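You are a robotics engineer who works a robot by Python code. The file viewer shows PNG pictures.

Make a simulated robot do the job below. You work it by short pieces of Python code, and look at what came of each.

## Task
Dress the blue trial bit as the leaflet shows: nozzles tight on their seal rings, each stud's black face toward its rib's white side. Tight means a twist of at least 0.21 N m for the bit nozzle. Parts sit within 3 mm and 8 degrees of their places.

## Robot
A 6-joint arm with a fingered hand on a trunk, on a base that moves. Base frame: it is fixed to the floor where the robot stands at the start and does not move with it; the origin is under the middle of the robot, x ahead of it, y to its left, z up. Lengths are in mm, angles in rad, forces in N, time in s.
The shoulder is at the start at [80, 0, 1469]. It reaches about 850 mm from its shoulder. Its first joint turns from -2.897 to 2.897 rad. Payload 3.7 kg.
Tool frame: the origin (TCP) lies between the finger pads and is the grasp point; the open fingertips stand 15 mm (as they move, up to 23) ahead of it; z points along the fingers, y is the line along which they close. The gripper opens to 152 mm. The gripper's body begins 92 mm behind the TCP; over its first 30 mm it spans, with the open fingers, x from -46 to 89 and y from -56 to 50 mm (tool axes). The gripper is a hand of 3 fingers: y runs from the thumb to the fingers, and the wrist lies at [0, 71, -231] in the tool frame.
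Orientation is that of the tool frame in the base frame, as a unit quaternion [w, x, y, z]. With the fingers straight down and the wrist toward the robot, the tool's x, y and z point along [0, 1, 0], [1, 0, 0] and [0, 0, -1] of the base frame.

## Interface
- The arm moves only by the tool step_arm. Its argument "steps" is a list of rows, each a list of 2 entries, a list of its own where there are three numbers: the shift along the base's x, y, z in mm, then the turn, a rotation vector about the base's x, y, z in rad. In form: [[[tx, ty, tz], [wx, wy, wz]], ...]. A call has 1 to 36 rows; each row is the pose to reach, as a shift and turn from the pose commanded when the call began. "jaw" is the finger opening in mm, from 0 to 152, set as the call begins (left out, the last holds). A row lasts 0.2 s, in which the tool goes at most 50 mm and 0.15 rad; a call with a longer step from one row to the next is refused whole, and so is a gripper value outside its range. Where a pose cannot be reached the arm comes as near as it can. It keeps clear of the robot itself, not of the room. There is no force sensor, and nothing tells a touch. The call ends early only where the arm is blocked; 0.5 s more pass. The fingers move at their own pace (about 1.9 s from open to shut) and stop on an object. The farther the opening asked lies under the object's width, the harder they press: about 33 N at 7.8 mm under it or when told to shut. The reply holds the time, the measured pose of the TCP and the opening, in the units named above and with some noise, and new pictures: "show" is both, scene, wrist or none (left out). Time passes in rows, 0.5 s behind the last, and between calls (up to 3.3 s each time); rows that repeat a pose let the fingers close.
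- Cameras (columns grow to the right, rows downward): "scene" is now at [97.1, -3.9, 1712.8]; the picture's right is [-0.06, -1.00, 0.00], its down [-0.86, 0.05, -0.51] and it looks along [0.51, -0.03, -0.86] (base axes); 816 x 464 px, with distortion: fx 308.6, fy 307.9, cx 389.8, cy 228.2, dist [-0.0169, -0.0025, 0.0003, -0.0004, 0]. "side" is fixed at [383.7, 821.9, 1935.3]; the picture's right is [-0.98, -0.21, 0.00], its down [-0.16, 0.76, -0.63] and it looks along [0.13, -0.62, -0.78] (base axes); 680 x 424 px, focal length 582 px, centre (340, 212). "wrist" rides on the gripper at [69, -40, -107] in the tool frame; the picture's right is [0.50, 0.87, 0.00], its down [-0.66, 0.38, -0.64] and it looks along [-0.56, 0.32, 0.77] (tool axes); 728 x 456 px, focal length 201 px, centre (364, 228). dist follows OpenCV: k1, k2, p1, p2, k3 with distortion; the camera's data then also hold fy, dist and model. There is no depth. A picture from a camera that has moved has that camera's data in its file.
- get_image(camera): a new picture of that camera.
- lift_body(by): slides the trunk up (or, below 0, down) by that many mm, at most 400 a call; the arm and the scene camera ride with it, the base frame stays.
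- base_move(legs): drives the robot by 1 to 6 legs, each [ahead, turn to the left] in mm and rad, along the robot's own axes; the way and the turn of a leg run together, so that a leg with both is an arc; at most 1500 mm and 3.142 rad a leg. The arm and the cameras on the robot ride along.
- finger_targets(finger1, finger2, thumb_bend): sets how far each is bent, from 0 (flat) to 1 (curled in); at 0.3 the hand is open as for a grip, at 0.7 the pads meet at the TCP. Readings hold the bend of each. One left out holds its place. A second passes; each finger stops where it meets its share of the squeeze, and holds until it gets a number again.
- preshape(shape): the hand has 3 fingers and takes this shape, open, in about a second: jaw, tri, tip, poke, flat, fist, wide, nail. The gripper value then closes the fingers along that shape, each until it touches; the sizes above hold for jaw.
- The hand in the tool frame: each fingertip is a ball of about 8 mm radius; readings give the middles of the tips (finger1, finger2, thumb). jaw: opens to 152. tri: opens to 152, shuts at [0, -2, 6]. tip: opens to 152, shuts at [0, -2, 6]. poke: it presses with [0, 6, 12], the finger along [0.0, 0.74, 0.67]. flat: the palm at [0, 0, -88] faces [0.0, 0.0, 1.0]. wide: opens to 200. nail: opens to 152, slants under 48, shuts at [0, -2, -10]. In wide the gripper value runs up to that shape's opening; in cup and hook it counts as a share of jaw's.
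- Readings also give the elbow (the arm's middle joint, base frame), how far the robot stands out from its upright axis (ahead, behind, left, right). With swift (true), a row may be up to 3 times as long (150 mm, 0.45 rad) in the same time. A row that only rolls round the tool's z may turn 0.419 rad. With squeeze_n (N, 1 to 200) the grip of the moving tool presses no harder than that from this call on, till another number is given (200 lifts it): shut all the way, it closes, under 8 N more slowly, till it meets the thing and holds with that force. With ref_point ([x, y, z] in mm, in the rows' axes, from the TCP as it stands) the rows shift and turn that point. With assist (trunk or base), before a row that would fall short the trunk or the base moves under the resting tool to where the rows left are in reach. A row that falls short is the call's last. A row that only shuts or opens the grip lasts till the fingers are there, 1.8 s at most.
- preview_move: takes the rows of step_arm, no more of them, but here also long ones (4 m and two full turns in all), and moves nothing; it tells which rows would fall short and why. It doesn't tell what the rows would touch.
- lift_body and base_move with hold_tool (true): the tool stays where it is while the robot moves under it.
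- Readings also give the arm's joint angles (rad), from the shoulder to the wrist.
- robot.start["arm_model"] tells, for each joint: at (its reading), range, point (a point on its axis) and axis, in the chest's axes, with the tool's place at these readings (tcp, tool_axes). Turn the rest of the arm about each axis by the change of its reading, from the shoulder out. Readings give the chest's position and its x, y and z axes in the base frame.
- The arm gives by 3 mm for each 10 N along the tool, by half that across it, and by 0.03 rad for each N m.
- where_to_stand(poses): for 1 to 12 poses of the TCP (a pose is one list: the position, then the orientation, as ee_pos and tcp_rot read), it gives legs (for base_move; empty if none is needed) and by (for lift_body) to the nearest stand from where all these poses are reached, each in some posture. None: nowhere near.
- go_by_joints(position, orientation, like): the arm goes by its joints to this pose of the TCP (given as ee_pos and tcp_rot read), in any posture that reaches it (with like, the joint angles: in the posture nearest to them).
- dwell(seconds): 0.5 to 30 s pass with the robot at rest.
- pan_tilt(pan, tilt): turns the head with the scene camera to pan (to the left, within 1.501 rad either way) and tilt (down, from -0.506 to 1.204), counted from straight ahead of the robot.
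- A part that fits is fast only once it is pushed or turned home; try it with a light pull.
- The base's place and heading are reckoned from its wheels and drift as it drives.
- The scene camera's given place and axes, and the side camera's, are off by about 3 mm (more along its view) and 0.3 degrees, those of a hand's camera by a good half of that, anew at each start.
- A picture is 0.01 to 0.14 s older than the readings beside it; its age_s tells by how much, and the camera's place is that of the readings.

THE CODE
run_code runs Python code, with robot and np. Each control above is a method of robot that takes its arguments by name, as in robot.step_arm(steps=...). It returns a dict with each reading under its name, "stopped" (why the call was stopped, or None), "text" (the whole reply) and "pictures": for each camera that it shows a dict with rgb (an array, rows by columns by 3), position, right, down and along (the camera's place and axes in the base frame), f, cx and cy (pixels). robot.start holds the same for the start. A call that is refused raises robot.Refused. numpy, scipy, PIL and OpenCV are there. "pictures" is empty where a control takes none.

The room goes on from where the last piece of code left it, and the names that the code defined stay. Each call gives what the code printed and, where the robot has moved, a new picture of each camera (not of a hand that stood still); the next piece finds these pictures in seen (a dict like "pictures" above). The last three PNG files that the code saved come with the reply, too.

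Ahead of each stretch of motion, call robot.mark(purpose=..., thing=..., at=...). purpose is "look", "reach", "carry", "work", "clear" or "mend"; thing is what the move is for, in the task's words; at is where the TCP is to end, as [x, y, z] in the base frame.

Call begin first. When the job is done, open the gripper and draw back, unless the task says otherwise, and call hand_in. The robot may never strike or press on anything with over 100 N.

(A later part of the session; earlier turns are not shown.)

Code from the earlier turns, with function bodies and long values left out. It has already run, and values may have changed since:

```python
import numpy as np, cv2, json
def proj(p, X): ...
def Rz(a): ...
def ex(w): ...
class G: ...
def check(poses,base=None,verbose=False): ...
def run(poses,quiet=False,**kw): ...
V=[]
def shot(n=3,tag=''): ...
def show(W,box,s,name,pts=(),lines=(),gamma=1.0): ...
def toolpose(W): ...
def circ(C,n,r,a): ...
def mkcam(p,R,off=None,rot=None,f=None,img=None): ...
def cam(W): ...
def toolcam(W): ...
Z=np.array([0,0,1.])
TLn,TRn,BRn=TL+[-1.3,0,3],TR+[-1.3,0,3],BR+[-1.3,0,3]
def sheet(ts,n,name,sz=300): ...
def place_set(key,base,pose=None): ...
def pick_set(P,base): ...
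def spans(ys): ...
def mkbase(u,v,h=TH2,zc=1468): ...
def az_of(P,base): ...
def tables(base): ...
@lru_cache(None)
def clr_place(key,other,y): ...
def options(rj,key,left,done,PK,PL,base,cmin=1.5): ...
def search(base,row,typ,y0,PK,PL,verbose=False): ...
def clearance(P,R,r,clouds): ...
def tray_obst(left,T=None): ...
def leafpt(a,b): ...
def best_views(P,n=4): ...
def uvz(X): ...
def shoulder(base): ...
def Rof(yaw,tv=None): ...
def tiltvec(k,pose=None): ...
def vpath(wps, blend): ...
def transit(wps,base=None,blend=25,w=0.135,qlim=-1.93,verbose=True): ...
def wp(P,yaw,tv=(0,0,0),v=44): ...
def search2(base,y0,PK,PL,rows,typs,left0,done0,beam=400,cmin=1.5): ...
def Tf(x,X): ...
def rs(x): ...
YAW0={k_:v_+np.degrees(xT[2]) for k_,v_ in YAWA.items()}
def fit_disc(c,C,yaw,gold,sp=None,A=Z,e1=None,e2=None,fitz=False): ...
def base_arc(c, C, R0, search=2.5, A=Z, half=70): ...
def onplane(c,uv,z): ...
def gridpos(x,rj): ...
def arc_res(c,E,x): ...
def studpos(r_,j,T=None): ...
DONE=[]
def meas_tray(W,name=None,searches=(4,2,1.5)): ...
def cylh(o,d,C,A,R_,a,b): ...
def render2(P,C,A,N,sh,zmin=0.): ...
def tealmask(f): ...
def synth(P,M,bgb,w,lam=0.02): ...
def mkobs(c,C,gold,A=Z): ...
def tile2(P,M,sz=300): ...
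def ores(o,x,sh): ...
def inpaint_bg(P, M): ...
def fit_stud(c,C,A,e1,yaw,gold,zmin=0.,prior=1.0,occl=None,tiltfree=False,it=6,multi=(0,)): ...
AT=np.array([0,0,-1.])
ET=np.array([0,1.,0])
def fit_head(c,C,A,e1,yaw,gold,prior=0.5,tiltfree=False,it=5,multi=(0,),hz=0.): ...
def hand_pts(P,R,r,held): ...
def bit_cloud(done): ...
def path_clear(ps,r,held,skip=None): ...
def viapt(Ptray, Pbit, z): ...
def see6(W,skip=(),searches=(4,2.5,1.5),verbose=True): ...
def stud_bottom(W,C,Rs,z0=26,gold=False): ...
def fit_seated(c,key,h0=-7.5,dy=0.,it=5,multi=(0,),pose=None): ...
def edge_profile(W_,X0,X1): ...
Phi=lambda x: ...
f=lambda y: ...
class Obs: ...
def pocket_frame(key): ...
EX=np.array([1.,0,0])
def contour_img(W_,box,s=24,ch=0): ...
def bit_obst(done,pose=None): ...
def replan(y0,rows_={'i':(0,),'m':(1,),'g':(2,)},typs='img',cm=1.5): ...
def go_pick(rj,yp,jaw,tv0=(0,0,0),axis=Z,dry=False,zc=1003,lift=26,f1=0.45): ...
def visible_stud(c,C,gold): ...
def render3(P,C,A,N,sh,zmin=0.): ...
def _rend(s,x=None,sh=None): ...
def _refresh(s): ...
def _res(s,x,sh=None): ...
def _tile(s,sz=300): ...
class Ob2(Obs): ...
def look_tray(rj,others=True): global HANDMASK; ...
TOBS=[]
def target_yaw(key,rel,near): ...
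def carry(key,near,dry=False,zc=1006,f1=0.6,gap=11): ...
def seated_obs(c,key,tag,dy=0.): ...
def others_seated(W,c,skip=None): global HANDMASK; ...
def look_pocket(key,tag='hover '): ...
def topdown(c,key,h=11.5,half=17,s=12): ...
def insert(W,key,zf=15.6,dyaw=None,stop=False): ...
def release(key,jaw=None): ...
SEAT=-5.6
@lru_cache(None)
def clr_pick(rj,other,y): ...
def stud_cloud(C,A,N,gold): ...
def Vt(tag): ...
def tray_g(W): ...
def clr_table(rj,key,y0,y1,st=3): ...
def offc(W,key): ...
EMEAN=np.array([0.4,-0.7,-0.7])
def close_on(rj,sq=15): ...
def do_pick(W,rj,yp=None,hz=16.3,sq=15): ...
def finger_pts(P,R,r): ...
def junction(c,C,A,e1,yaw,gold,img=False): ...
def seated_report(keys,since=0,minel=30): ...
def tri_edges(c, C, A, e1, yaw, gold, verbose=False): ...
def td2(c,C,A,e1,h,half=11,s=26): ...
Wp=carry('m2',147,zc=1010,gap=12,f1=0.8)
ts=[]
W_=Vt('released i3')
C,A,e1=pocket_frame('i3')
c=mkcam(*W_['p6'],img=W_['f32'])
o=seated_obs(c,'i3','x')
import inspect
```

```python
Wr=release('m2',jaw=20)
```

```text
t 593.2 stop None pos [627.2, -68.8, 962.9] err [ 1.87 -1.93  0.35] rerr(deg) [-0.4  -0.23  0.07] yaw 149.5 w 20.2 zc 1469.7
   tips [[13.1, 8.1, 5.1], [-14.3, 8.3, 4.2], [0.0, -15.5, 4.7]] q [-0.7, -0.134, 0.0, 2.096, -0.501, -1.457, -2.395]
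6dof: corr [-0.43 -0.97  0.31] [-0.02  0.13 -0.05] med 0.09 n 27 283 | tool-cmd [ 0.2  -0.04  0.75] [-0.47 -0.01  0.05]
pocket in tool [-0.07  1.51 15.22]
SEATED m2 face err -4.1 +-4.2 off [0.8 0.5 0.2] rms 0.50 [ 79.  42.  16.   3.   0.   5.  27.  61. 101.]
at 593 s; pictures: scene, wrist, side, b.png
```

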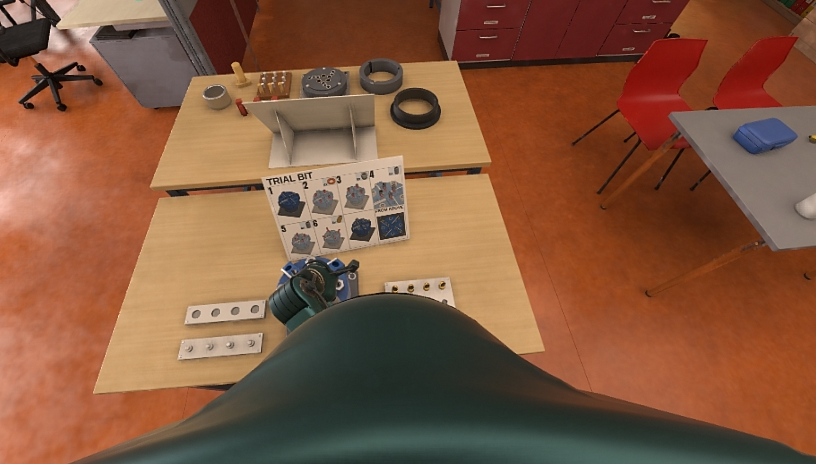

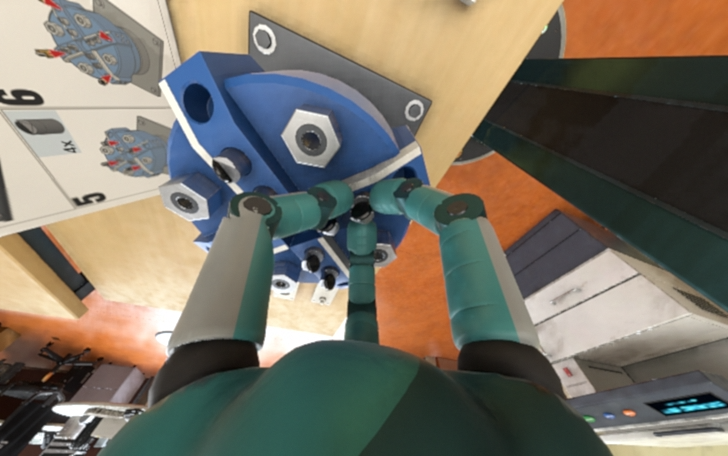

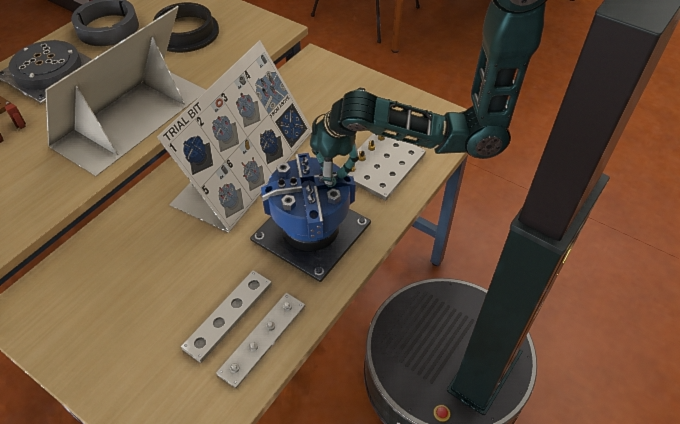

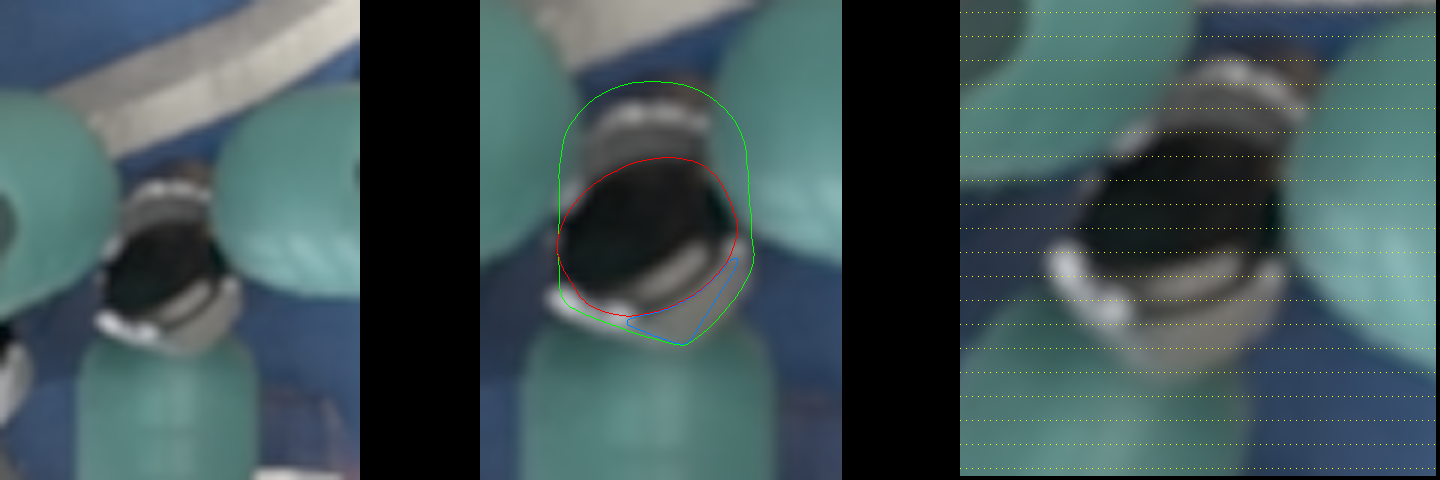

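```python
res=replan(round(G.yaw)); print(res)
print(clr_table((2,1),'g1',80,120,4))
print(offc(Wr,'m2'))
```

```text
cost 750
    (2, 1) g1 98 144 5.1 4.0
    (2, 2) g3 38 -108 6.1 8.6
    (2, 0) g0 -128 -152 9.0 9.0
    (2, 3) g2 -222 -114 9.0 7.0
[((2, 1), 'g1', 98, 144, np.float64(5.1), np.float64(4.0)), ((2, 2), 'g3', 38, -108, np.float64(6.1), np.float64(8.6)), ((2, 0), 'g0', -128, -152, 9, 9), ((2, 3), 'g2', -222, -114, 9, np.float64(7.0))]
pick 80 clr -4.5 m 0.75 | place 125 clr -0.7 m 0.04
pick 84 clr -3.0 m 0.80 | place 129 clr -0.1 m 0.07
pick 88 clr -1.1 m 0.84 | place 133 clr 0.7 m 0.11
pick 92 clr 1.2 m 0.89 | place 137 clr 1.7 m 0.15
pick 96 clr 3.8 m 0.93 | place 141 clr 3.0 m 0.19
pick 100 clr 3.9 m 0.98 | place 145 clr 4.4 m 0.23
pick 104 clr 1.5 m 0.93 | place 149 clr 5.9 m 0.26
pick 108 clr -0.6 m 0.84 | place 153 clr 7.5 m 0.30
pick 112 clr -2.8 m 0.75 | place 157 clr 9.0 m 0.34
pick 116 clr -4.5 m 0.66 | place 161 clr 10.5 m 0.37
pick 120 clr -5.4 m 0.56 | place 165 clr 11.9 m 0.40
None
[-0.96  0.76 -0.01]
at 593 s; pictures: none, as the robot has not moved
```

```python
def do_pick(W,rj,yp=None,hz=16.3,sq=15,jaw=None):
    p,R=toolpose(W); C=W['g'](rj); yp=G.yaw if yp is None else yp; Rn=Rz(np.radians(yp-G.yaw))@R
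    e=(p-(C-studpos(*rj)))-G.P; d=C-(p+Rn@np.array([0.1,0.3,hz]))+np.array([.55,.55,.3])*(e-EMEAN); Pg=G.P+d; print('arm offset',e.round(2),'shift',d.round(2))
    ps=transit([wp(G.P,G.yaw),wp(np.r_[Pg[:2],G.P[2]-7],yp,v=9),wp(Pg,yp,v=11)],blend=3,verbose=False)
    assert check(ps)>0.03
    r=run(ps,quiet=True,**({'jaw':jaw} if jaw else {})); G.yaw=yp
    W2=shot(4,'at %d%d'%rj); g_,p,R=meas_tray(W2); t=R.T@(g_(rj)-p); print('stud in tool',t.round(2))
    if np.hypot(t[0]-0.1,t[1]-0.3)>1.7 or abs(t[2]-hz)>1.8: print('NOT CENTRED'); G.off=R@(t-[0.1,0.3,hz]); return None
    return close_on(rj,sq)
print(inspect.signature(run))
go_pick((2,1),98,None,side=offc(Wr,'m2')*0.7,dry=True)
```

```text
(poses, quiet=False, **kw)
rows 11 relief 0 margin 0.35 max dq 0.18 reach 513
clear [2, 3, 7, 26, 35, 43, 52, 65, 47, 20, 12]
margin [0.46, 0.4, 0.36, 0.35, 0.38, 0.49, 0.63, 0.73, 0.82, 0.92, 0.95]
at 593 s; pictures: none, as the robot has not moved
```

```python
Wh=go_pick((2,1),98,None,side=offc(Wr,'m2')*0.7)
```

```text
rows 11 relief 0 margin 0.35 max dq 0.18 reach 513
clear [2, 3, 7, 26, 35, 43, 52, 65, 47, 20, 12]
margin [0.46, 0.4, 0.36, 0.35, 0.38, 0.49, 0.63, 0.73, 0.82, 0.92, 0.95]
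t 595.6 stop None pos [606.3, -309.1, 821.5] err [ 0.55 -0.22 -1.2 ] rerr(deg) [-0.38  0.55  0.49] yaw 98.5 w 21.1 zc 1469.7
   tips [[17.3, 8.9, 5.7], [-16.0, 8.5, 6.3], [0.4, -17.5, 6.2]] q [0.065, 0.037, 0.0, 1.37, -0.653, -1.058, -1.97]
tray shift [-0.19 -0.28 -0.42] rot -0.03 rms 0.20 [(0, 0), (0, 1), (0, 2), (1, 1), (1, 2), (2, 0), (2, 1), (2, 2), (2, 3)] | pose err [-0.02  1.02 -1.72] | ee err [ 0.55 -0.22 -1.2 ]
   (2, 1) yaw 159.3 +-2.5 (was 158) off [0.4 0.6] rms 0.76
   (2, 0) yaw 137.5 +-2.7 (was 138) off [ 0.2 -0.1] rms 1.07
   (2, 2) yaw 167.0 +-1.5 (was 170) off [ 0.3 -0. ] rms 1.32
stud in tool [-0.1  -1.02 45.71]
at 596 s; pictures: scene, wrist, side, a.png
```

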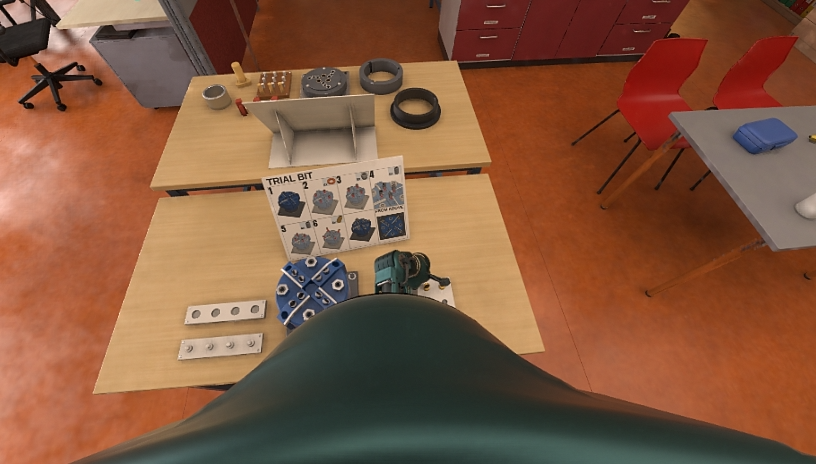

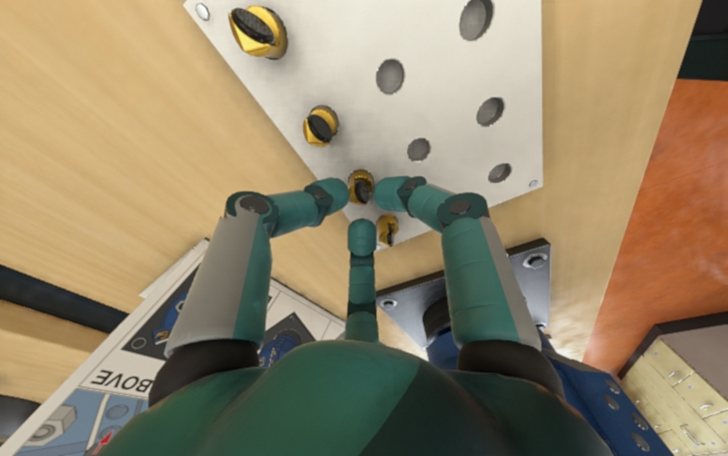

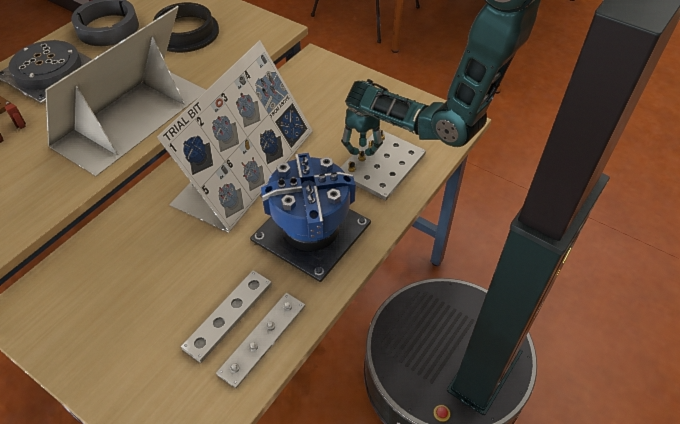

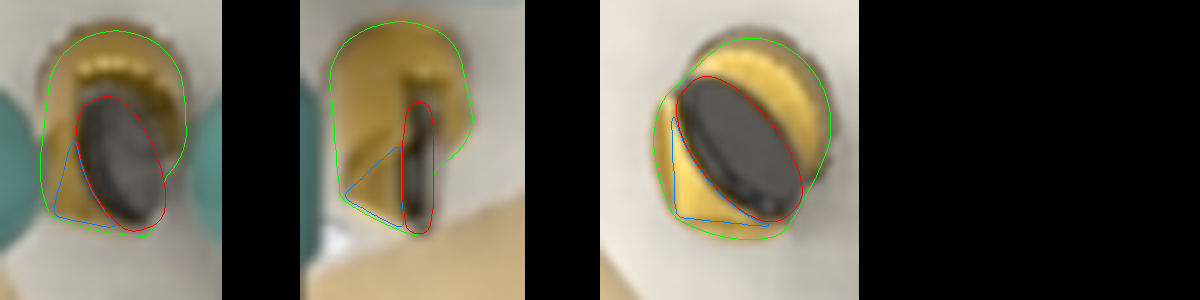

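```python
print(Wh.keys())
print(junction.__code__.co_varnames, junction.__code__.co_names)
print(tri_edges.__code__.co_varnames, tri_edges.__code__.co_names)
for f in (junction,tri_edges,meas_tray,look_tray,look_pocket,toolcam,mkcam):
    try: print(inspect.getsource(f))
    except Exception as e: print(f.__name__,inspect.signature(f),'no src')
print(AT,ET)
sheet([show(Wh,(215,0,305,75),8,None,gamma=0.8),show(Wh,(290,95,350,155),10,None,gamma=0.8)],2,'c.png',600)
```

```text
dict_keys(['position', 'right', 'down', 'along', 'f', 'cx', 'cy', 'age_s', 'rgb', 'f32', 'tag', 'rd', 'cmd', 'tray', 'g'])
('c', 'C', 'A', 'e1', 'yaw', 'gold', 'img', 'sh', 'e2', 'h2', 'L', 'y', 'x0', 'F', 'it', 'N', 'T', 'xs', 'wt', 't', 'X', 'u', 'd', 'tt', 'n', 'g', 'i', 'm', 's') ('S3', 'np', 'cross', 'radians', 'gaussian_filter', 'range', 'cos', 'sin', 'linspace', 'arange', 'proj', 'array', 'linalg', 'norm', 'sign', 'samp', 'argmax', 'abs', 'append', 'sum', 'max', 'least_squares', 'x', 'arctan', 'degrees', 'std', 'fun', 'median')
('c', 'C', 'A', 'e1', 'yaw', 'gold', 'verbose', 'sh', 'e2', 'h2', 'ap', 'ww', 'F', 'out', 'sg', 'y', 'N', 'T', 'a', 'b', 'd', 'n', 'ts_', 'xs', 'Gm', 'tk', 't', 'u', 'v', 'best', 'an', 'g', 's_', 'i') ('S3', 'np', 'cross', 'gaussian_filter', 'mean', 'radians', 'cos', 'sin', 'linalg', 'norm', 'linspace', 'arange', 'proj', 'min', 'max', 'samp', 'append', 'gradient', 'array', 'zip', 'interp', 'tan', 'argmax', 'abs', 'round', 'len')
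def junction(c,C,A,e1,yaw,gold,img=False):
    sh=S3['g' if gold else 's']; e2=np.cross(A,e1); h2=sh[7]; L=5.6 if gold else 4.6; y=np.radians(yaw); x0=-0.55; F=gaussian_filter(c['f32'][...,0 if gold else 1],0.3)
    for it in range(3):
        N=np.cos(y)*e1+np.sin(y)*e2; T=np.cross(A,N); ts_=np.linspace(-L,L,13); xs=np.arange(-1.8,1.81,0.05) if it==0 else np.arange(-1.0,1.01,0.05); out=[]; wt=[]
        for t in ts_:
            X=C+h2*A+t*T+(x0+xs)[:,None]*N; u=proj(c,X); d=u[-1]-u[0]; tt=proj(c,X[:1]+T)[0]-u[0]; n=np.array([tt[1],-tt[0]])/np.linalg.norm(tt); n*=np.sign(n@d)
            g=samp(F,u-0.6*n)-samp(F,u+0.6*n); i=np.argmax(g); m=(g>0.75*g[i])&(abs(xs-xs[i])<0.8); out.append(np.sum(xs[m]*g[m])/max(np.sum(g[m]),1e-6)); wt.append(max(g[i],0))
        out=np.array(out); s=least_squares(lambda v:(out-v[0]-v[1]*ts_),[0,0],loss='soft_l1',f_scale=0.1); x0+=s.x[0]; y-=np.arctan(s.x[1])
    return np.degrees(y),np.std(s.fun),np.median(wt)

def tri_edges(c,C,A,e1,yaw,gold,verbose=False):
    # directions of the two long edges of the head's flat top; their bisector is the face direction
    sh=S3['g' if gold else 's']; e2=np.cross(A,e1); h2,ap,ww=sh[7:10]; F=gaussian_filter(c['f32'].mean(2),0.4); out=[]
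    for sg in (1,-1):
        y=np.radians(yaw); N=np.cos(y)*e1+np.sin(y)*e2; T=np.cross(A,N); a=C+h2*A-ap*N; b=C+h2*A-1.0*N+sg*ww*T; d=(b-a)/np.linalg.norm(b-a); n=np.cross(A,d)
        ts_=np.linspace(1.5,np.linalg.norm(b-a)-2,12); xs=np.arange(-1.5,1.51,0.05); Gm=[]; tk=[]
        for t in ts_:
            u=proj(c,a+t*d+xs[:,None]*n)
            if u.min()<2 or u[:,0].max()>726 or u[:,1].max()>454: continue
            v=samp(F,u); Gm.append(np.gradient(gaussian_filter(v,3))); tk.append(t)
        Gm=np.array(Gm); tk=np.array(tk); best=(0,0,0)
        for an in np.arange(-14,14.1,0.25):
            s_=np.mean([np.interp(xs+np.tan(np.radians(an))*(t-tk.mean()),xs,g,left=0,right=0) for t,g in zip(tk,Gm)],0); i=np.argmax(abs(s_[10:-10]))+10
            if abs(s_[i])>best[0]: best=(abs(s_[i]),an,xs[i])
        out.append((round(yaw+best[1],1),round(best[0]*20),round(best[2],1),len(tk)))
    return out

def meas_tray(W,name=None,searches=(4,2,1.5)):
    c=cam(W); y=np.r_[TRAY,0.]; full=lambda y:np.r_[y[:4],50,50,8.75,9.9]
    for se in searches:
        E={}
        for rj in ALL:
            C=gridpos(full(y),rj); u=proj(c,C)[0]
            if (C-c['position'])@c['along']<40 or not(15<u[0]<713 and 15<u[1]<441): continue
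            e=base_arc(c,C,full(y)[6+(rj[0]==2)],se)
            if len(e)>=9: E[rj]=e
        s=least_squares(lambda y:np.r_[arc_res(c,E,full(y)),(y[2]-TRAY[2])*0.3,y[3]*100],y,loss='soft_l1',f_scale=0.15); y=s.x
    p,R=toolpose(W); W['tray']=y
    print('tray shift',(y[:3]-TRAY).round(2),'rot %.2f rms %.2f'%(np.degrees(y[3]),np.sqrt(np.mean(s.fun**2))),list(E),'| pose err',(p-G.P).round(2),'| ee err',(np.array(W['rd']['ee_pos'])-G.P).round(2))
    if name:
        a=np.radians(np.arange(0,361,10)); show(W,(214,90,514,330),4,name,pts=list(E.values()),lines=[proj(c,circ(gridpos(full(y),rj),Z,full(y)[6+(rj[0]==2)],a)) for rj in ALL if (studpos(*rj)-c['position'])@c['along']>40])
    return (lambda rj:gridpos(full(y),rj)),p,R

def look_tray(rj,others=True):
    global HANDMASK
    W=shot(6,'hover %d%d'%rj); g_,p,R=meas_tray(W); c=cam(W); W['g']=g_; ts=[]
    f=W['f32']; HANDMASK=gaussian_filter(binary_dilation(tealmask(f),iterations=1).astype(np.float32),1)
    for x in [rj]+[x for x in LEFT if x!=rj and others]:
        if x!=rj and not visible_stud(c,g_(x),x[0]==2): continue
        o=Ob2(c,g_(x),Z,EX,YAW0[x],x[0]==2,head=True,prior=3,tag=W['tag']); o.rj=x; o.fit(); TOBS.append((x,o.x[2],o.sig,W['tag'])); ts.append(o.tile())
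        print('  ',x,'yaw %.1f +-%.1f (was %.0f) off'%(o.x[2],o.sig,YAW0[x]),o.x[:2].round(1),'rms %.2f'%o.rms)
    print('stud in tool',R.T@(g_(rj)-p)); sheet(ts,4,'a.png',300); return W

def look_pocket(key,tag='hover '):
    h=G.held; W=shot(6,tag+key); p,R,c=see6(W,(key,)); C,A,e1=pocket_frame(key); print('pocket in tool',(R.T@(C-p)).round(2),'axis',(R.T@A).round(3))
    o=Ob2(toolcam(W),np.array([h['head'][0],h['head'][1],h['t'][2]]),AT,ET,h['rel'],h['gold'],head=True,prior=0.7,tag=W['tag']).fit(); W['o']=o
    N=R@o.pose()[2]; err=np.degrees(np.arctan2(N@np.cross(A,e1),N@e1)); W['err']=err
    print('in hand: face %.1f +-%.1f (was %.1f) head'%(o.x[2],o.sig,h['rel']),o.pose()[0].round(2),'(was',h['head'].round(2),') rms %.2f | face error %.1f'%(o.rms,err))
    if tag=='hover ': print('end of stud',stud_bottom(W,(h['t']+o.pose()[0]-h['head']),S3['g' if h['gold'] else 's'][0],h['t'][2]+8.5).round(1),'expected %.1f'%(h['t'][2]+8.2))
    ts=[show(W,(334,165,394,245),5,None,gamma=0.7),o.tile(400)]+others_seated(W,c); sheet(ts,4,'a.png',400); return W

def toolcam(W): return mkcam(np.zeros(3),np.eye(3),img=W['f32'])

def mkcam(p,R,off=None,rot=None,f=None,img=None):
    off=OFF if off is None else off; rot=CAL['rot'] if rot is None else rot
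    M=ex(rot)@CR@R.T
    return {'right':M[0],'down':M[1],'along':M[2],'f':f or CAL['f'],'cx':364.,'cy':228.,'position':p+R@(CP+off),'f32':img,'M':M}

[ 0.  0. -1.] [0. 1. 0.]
at 596 s; pictures: c.png
```

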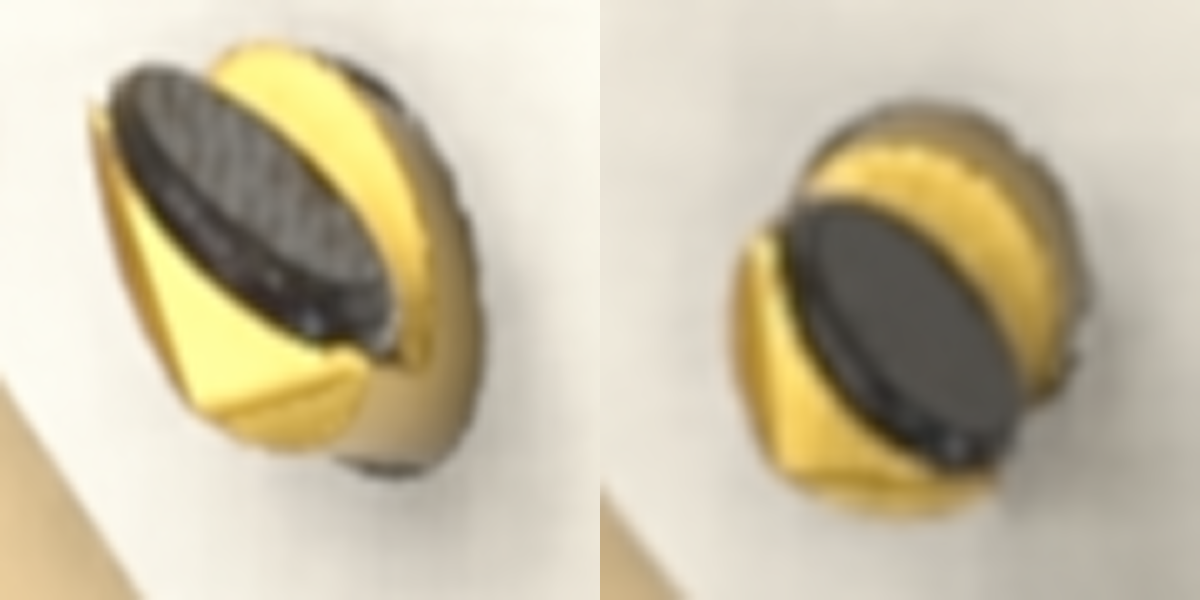

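```python
c=cam(Wh)
for x in [(2,3),(2,2),(2,1)]:
    print(x,YAW0[x],tri_edges(c,Wh['g'](x),Z,EX,YAW0[x],True))
    o=Ob2(c,Wh['g'](x),Z,EX,YAW0[x],True,head=True,prior=3,tag='x').fit(); print('   fit',o.x.round(1),o.sig,o.rms)
for x in [(2,0),(2,1),(2,2),(2,3)]:
    print(x,[(round(a,1),round(s,1),t) for r,a,s,t in TOBS if r==x])
```

```text
(2, 3) 184.5 [(np.float64(184.5), 94, np.float64(0.5), 12), (np.float64(182.2), 90, np.float64(-0.1), 12)]
   fit [  0.3  -0.3 181.9] 0.9428627956802428 1.649118128044806
(2, 2) 170 [(np.float64(172.2), 58, np.float64(0.3), 12), (np.float64(172.8), 30, np.float64(-0.7), 12)]
   fit [  0.3  -0.  167. ] 1.545296309230378 1.3192570819024028
(2, 1) 157.9 [(np.float64(152.2), 14, np.float64(-0.8), 12), (np.float64(164.9), 30, np.float64(-0.1), 12)]
   fit [  0.4   0.6 159.3] 2.4935677153290827 0.7563710929332295
(2, 0) [(np.float64(132.4), np.float64(14.3), 'hover 00'), (np.float64(137.5), np.float64(1.3), 'hover 11'), (np.float64(138.9), np.float64(1.1), 'hover 13'), (np.float64(137.5), np.float64(2.7), 'hover 21')]
(2, 1) [(np.float64(157.9), np.float64(1.9), 'hover 11'), (np.float64(154.5), np.float64(1.9), 'hover 12'), (np.float64(155.7), np.float64(1.9), 'hover 13'), (np.float64(159.3), np.float64(2.5), 'hover 21')]
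(2, 2) [(np.float64(175.2), np.float64(2.4), 'hover 00'), (np.float64(170.5), np.float64(1.3), 'hover 11'), (np.float64(167.0), np.float64(1.5), 'hover 21')]
(2, 3) [(np.float64(183.6), np.float64(1.1), 'hover 03'), (np.float64(186.1), np.float64(1.1), 'hover 11'), (np.float64(184.6), np.float64(1.4), 'hover 12'), (np.float64(188.6), np.float64(2.9), 'hover 13')]
at 596 s; pictures: none, as the robot has not moved
```

```python
YAW0[(2,2)]=170.5; YAW0[(2,3)]=184; YAW0[(2,1)]=157.5
Wg=do_pick(Wh,(2,1),hz=16.3,sq=15,jaw=25)
```

```text
arm offset [ 0.22  1.34 -1.3 ] shift [ -0.01  -0.38 -29.58]
tray shift [ 0.1  -1.   -1.88] rot 0.06 rms 0.22 [(0, 0), (0, 1), (1, 1), (1, 2), (2, 0), (2, 1), (2, 2), (2, 3)] | pose err [ 1.87 -1.06 -0.96] | ee err [ 2.26 -1.15  0.48]
stud in tool [ 1.41  0.9  18.35]
NOT CENTRED
at 597 s; pictures: scene, wrist, side
```

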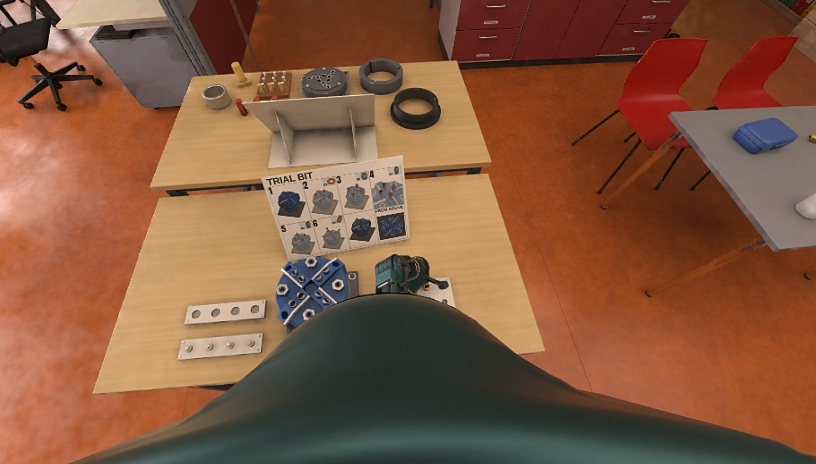

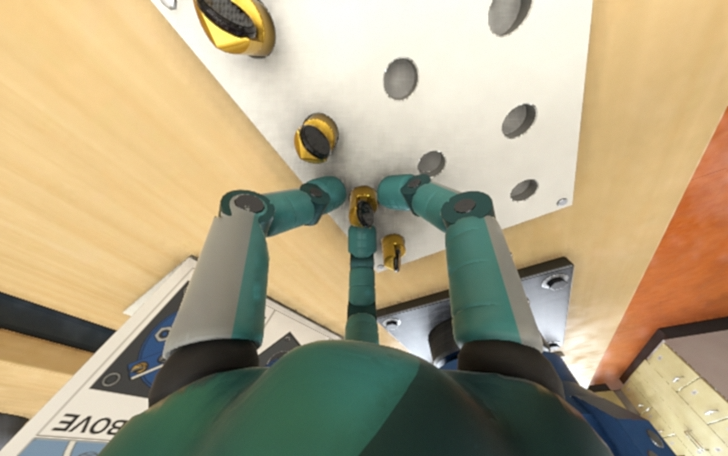

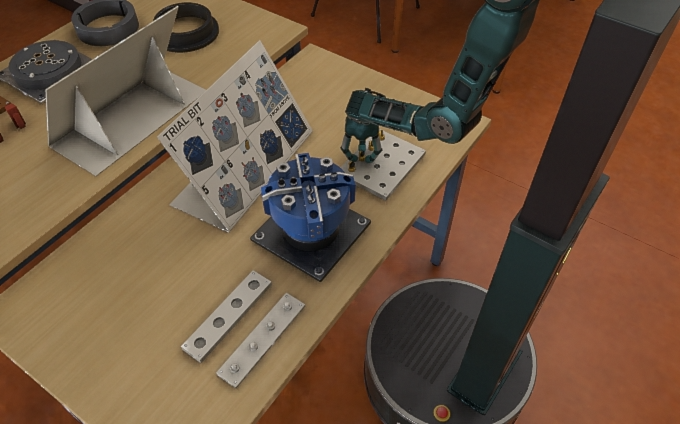

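```python
print(G.off)
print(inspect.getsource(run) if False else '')
r=run([(G.P+G.off*np.array([0.9,0.9,0.9]),G.R)],quiet=True)
W2=shot(4,'at 21b'); g_,p,R=meas_tray(W2); t=R.T@(g_((2,1))-p); print('stud in tool',t.round(2))
if np.hypot(t[0]-0.1,t[1]-0.3)<1.7 and abs(t[2]-16.3)<1.8:
    Wg=close_on((2,1),15)
```

```text
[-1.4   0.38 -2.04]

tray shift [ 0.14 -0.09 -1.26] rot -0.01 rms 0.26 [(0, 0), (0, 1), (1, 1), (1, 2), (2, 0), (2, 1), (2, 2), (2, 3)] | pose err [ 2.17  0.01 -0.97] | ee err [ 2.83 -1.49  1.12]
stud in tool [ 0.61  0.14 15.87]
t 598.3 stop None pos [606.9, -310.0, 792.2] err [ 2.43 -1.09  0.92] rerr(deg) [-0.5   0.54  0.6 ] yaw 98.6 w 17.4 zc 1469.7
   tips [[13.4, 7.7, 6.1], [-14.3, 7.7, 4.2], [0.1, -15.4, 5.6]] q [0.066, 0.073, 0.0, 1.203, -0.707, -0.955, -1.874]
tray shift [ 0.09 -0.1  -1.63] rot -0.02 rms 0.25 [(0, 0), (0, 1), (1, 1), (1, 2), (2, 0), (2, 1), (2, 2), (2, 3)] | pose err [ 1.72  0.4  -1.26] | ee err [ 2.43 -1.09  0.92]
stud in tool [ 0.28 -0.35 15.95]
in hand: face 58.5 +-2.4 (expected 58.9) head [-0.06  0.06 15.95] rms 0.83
at 598 s; pictures: scene, wrist, side, b.png
```

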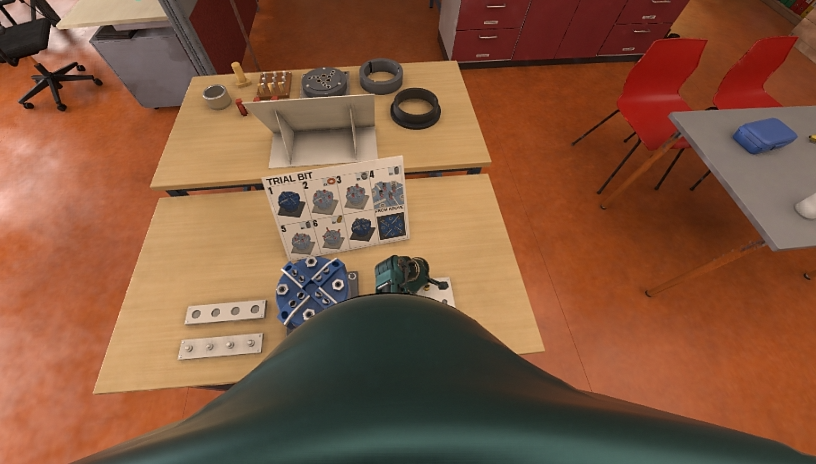

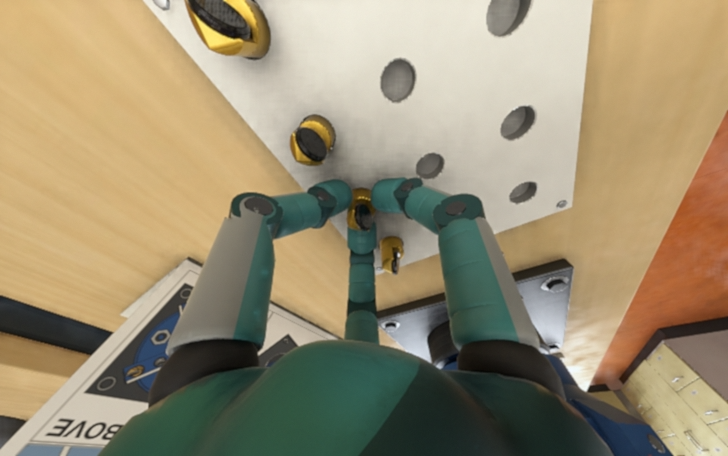

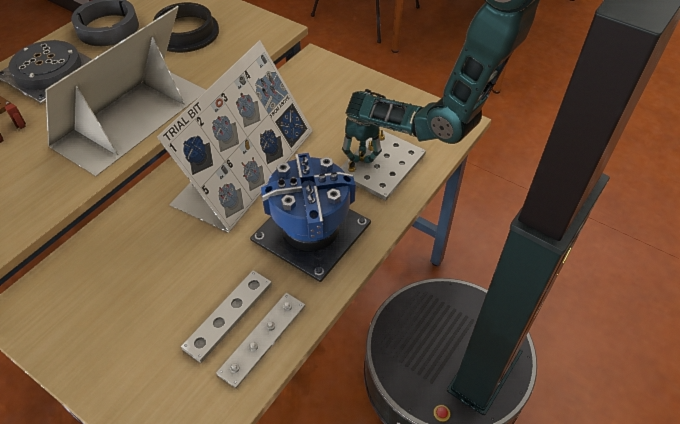

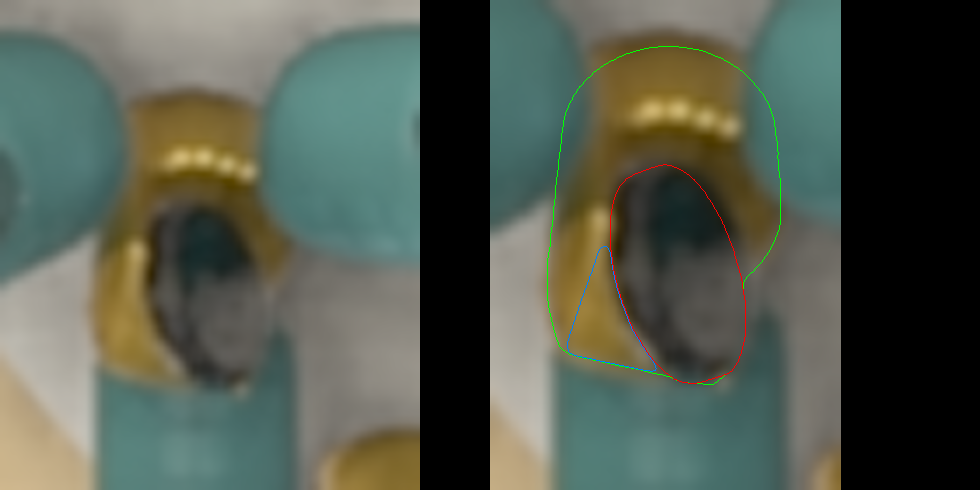

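```python
G.held['rel']=58.0
print(pocket_frame('g1'))
carry('g1',144,f1=0.7,zc=1010,gap=13,up=22,dry=True)
```

```text
(array([643.86,  41.34, 940.76]), array([-0.17,  0.39,  0.91]), array([-0.92, -0.39,  0.  ]))
rows 15 relief 0 margin 0.18 max dq 0.21 reach 534
yaw 98.0 -> 145.1 clear [6, 9, 20, 30, 50, 55, 48, 45, 29, 12, 5, 17, 13, 14, 7]
margin [1.04, 1.0, 0.91, 0.84, 0.71, 0.56, 0.43, 0.35, 0.37, 0.33, 0.26, 0.21, 0.18, 0.21, 0.23]
at 598 s; pictures: none, as the robot has not moved
```

```python
for zc,f1 in [(1018,0.7),(1024,0.7),(1018,0.9),(1018,0.55)]:
    print(zc,f1); carry('g1',144,f1=f1,zc=zc,gap=13,up=22,dry=True)
```

```text
1018 0.7
rows 16 relief 0 margin 0.18 max dq 0.20 reach 534
yaw 98.0 -> 145.1 clear [6, 9, 18, 30, 45, 60, 53, 51, 46, 31, 10, 9, 15, 14, 13, 7]
margin [1.04, 1.0, 0.92, 0.85, 0.76, 0.6, 0.47, 0.36, 0.32, 0.37, 0.3, 0.24, 0.2, 0.18, 0.21, 0.23]
1024 0.7
rows 16 relief 0 margin 0.18 max dq 0.20 reach 534
yaw 98.0 -> 145.1 clear [6, 9, 18, 30, 46, 62, 56, 54, 51, 35, 13, 12, 16, 14, 13, 7]
margin [1.04, 1.0, 0.92, 0.85, 0.75, 0.59, 0.46, 0.34, 0.31, 0.36, 0.29, 0.24, 0.2, 0.18, 0.21, 0.23]
1018 0.9
rows 16 relief 0 margin 0.19 max dq 0.22 reach 534
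yaw 98.0 -> 145.1 clear [6, 9, 19, 30, 45, 60, 53, 51, 49, 32, 11, 9, 16, 14, 14, 7]
margin [1.04, 1.0, 0.92, 0.87, 0.75, 0.6, 0.47, 0.35, 0.3, 0.35, 0.36, 0.28, 0.22, 0.19, 0.21, 0.23]
1018 0.55
rows 16 relief 0 margin 0.18 max dq 0.20 reach 534
yaw 98.0 -> 145.1 clear [6, 9, 18, 30, 45, 61, 54, 51, 46, 31, 10, 9, 15, 14, 13, 7]
margin [1.04, 1.0, 0.92, 0.83, 0.75, 0.61, 0.48, 0.38, 0.34, 0.31, 0.26, 0.22, 0.19, 0.18, 0.21, 0.23]
at 598 s; pictures: none, as the robot has not moved
```

```python
Wp=carry('g1',144,f1=0.7,zc=1024,gap=13,up=22)
```

```text
rows 16 relief 0 margin 0.18 max dq 0.20 reach 534
yaw 98.0 -> 145.1 clear [6, 9, 18, 30, 46, 62, 56, 54, 51, 35, 13, 12, 16, 14, 13, 7]
margin [1.04, 1.0, 0.92, 0.85, 0.75, 0.59, 0.46, 0.34, 0.31, 0.36, 0.29, 0.24, 0.2, 0.18, 0.21, 0.23]
t 602.0 stop None pos [640.5, 54.1, 974.7] err [ 3.12 -2.55 -0.51] rerr(deg) [-0.75  0.08  0.19] yaw 148.2 w 17.1 zc 1469.7
   tips [[13.3, 6.6, 5.8], [-13.0, 8.0, 5.2], [-0.6, -13.9, 5.2]] q [-1.333, 0.168, 0.0, 1.607, -1.124, -1.775, -1.965]
6dof: corr [-1.41 -0.08  1.37] [-0.    0.09 -0.19] med 0.08 n 0 348 | tool-cmd [ 0.9   0.21 -1.  ] [-0.77  0.07  0.02]
pocket in tool [ 0.78  0.16 37.28] axis [ 0.01 -0.01 -1.  ]
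in hand: face 61.0 +-3.3 (was 58.0) head [-0.81  0.46 15.95] (was [-0.06  0.06 15.95] ) rms 1.29 | face error 3.2
end of stud [23.9 23.7 23.8 23.8 23.8 23.4 23.6] expected 24.1
   seated i1 face err 4.2 +-1.7 off [ 0.4 -0.9  1.2] rms 0.66 view az -60 el 63
   seated i0 face err 1.4 +-2.2 off [ 0.1  0.3 -0.4] rms 0.56 view az 37 el 50
   seated m0 face err -3.8 +-2.2 off [ 0.3  0.1 -0.8] rms 0.62 view az 46 el 46
   seated m1 face err 3.8 +-1.8 off [ 0.2 -0.7  1.3] rms 0.62 view az -44 el 70
at 602 s; pictures: scene, wrist, side, a.png
```

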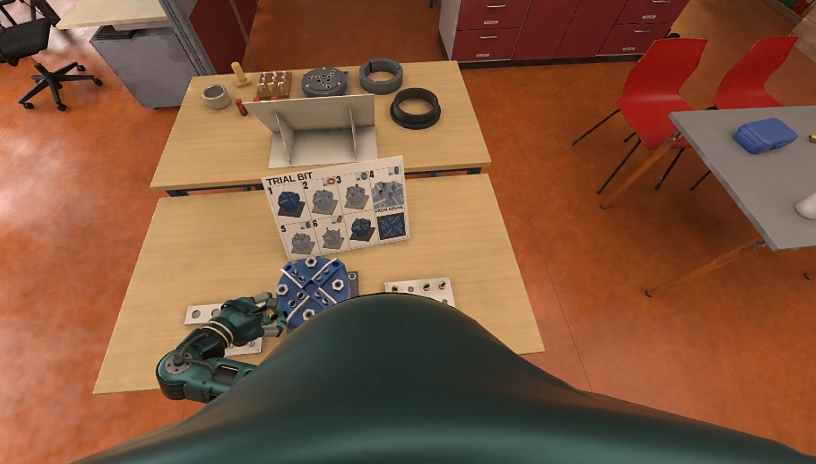

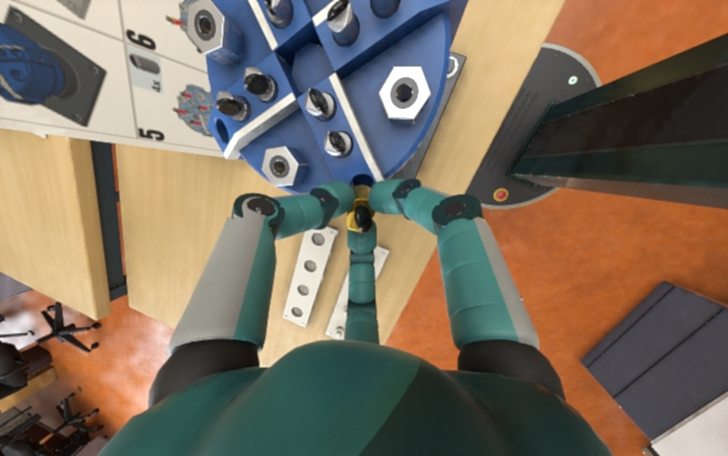

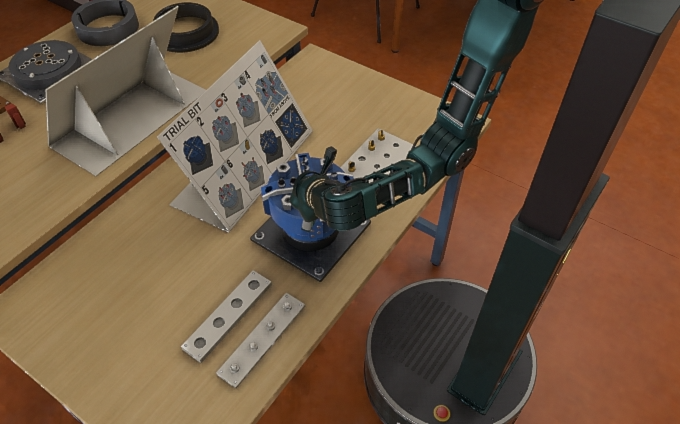

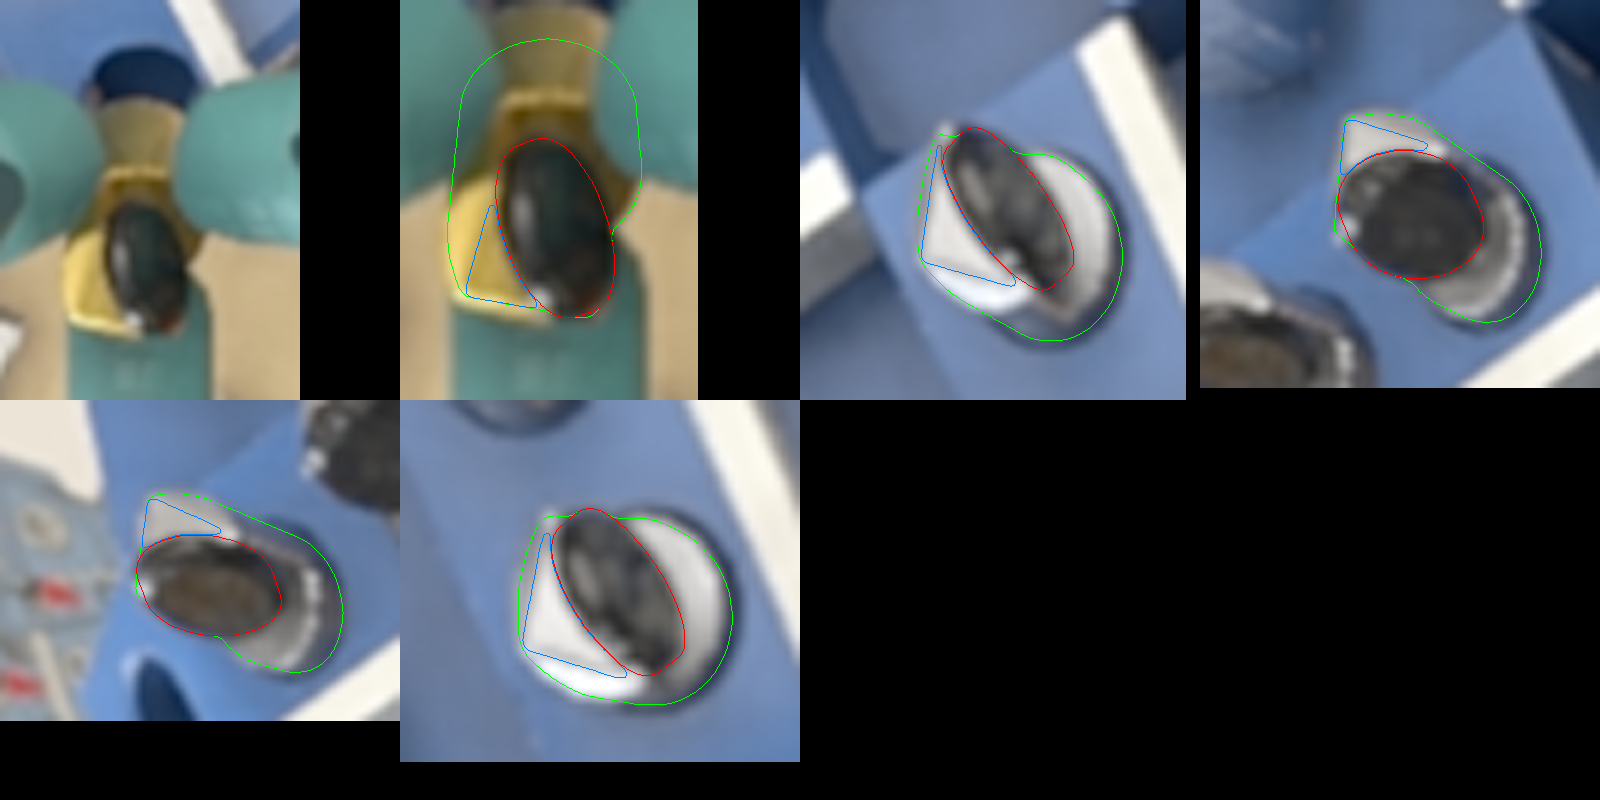

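```python
c=mkcam(*Wp['p6'],img=Wp['f32'])
C,A,e1=pocket_frame('g1'); a=np.radians(np.arange(0,361,10))
show(Wp,(324,150,404,240),10,'c.png',lines=[proj(c,circ(C,A,9.9,a))])
for k in ['i1','m1','m2','i2','i0','m0']:
    C,A,e1=pocket_frame(k)
    try:
        print(k,'tri',[(float(x[0]),x[1]) for x in tri_edges(c,C+SEAT*A,A,e1,0,False)],'junction',np.round(junction(c,C+SEAT*A,A,e1,0,False),2))
    except Exception as e: print(k,e)
sheet([topdown(c,k,s=12) for k in ['i1','m1','i2','m2']],4,'d.png',408)
```

```text
i1 tri [(6.2, 44), (0.0, 39)] junction [ 5.5   0.27 84.74]
m1 tri [(9.0, 49), (1.2, 43)] junction [ 3.22  0.37 83.57]
numpy/_core/fromnumeric.py:3860: RuntimeWarning: Mean of empty slice.
  return _methods._mean(a, axis=axis, dtype=dtype,
numpy/_core/_methods.py:144: RuntimeWarning: invalid value encountered in scalar divide
  ret = ret.dtype.type(ret / rcount)
m2 invalid index to scalar variable.
i2 tri [(4.5, 36), (2.2, 61)] junction [ 2.62  0.05 46.09]
i0 tri [(-1.8, 39), (-14.0, 25)] junction [20.7   0.44 23.51]
m0 tri [(-3.2, 25), (-11.0, 14)] junction [-13.73   0.3   52.14]
at 602 s; pictures: c.png, d.png
```

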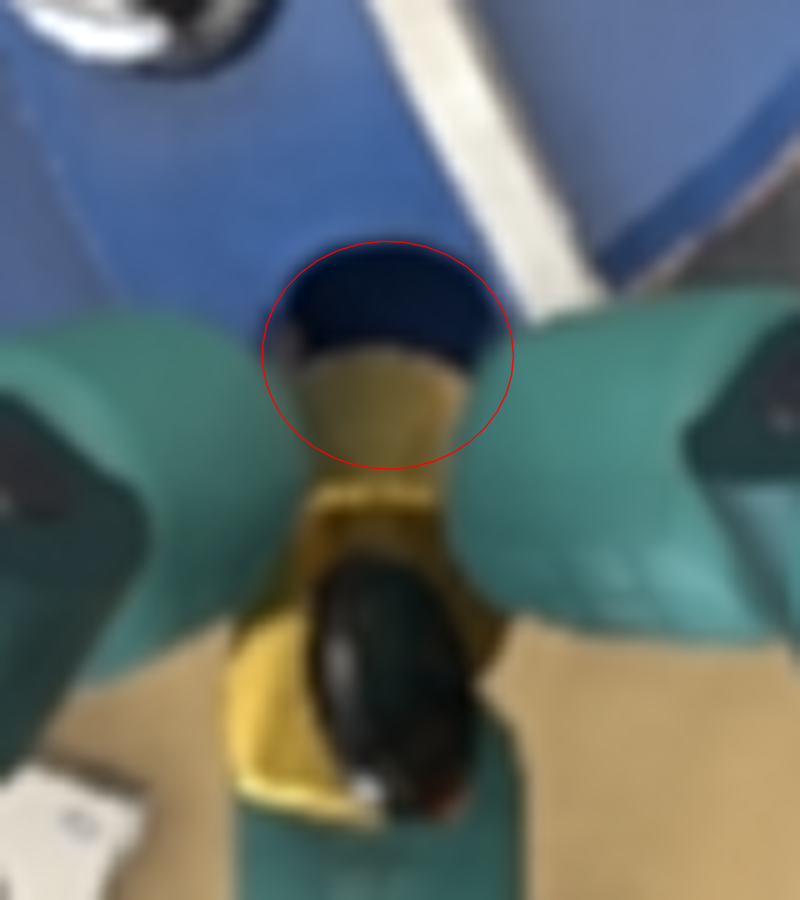

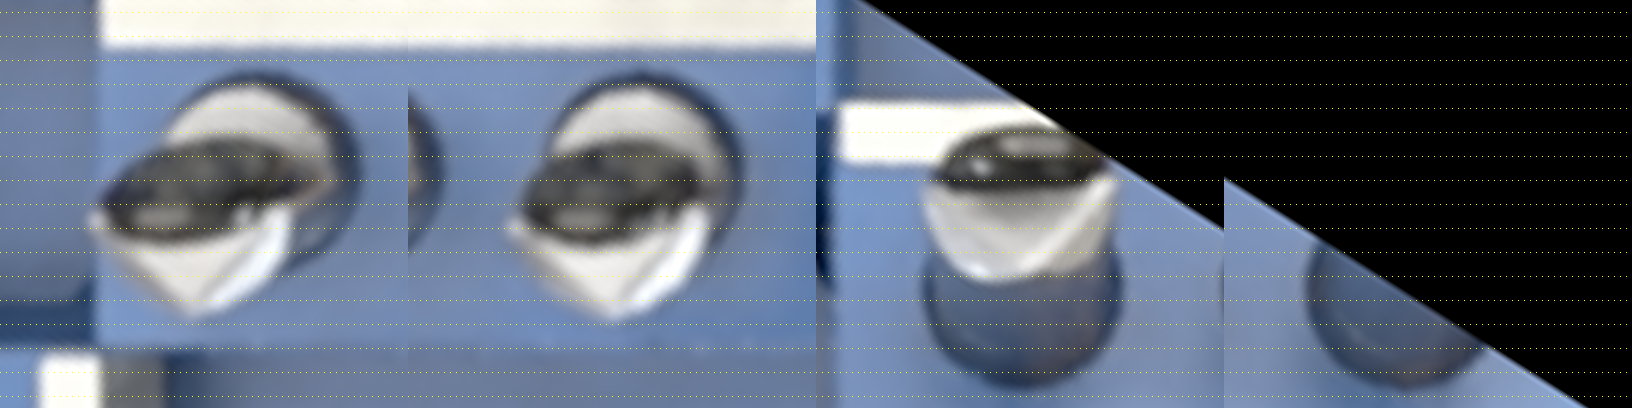

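```python
G.held['rel']=59.3
Wd=insert(Wp,'g1',dyaw=0.0)
```

```text
end [-0.64  0.01 25.25] lateral [-0.49 -0.96  0.32] gap 12.0 turn 0.0
t 603.7 stop None pos [641.8, 45.0, 956.3] err [ 1.31 -2.24  0.39] rerr(deg) [-0.75  0.08  0.19] yaw 148.2 w 17.3 zc 1469.7
   tips [[13.3, 6.6, 5.8], [-13.0, 8.0, 5.2], [0.2, -14.7, 5.2]] q [-1.312, 0.147, 0.0, 1.562, -1.112, -1.726, -1.913]
6dof: corr [-0.82 -0.39  0.9 ] [ 0.14 -0.02 -0.17] med 0.11 n 0 346 | tool-cmd [-0.26  0.26 -0.93] [-0.65  0.05  0.07]
pocket in tool [-0.71 -0.72 15.88] axis [ 0.01 -0.01 -1.  ]
in hand: face 59.4 +-3.2 (was 61.0) head [-1.06  0.54 15.95] (was [-0.81  0.46 15.95] ) rms 1.20 | face error 1.6
   seated i1 face err 4.0 +-1.6 off [ 0.6 -0.9  1.5] rms 0.71 view az -54 el 62
   seated i0 face err -0.3 +-1.8 off [ 0.1  0.4 -0.4] rms 0.55 view az 40 el 48
   seated m1 face err 3.9 +-1.6 off [ 0.6 -0.7  1.9] rms 0.60 view az -34 el 69
at 604 s; pictures: scene, wrist, side, a.png
```

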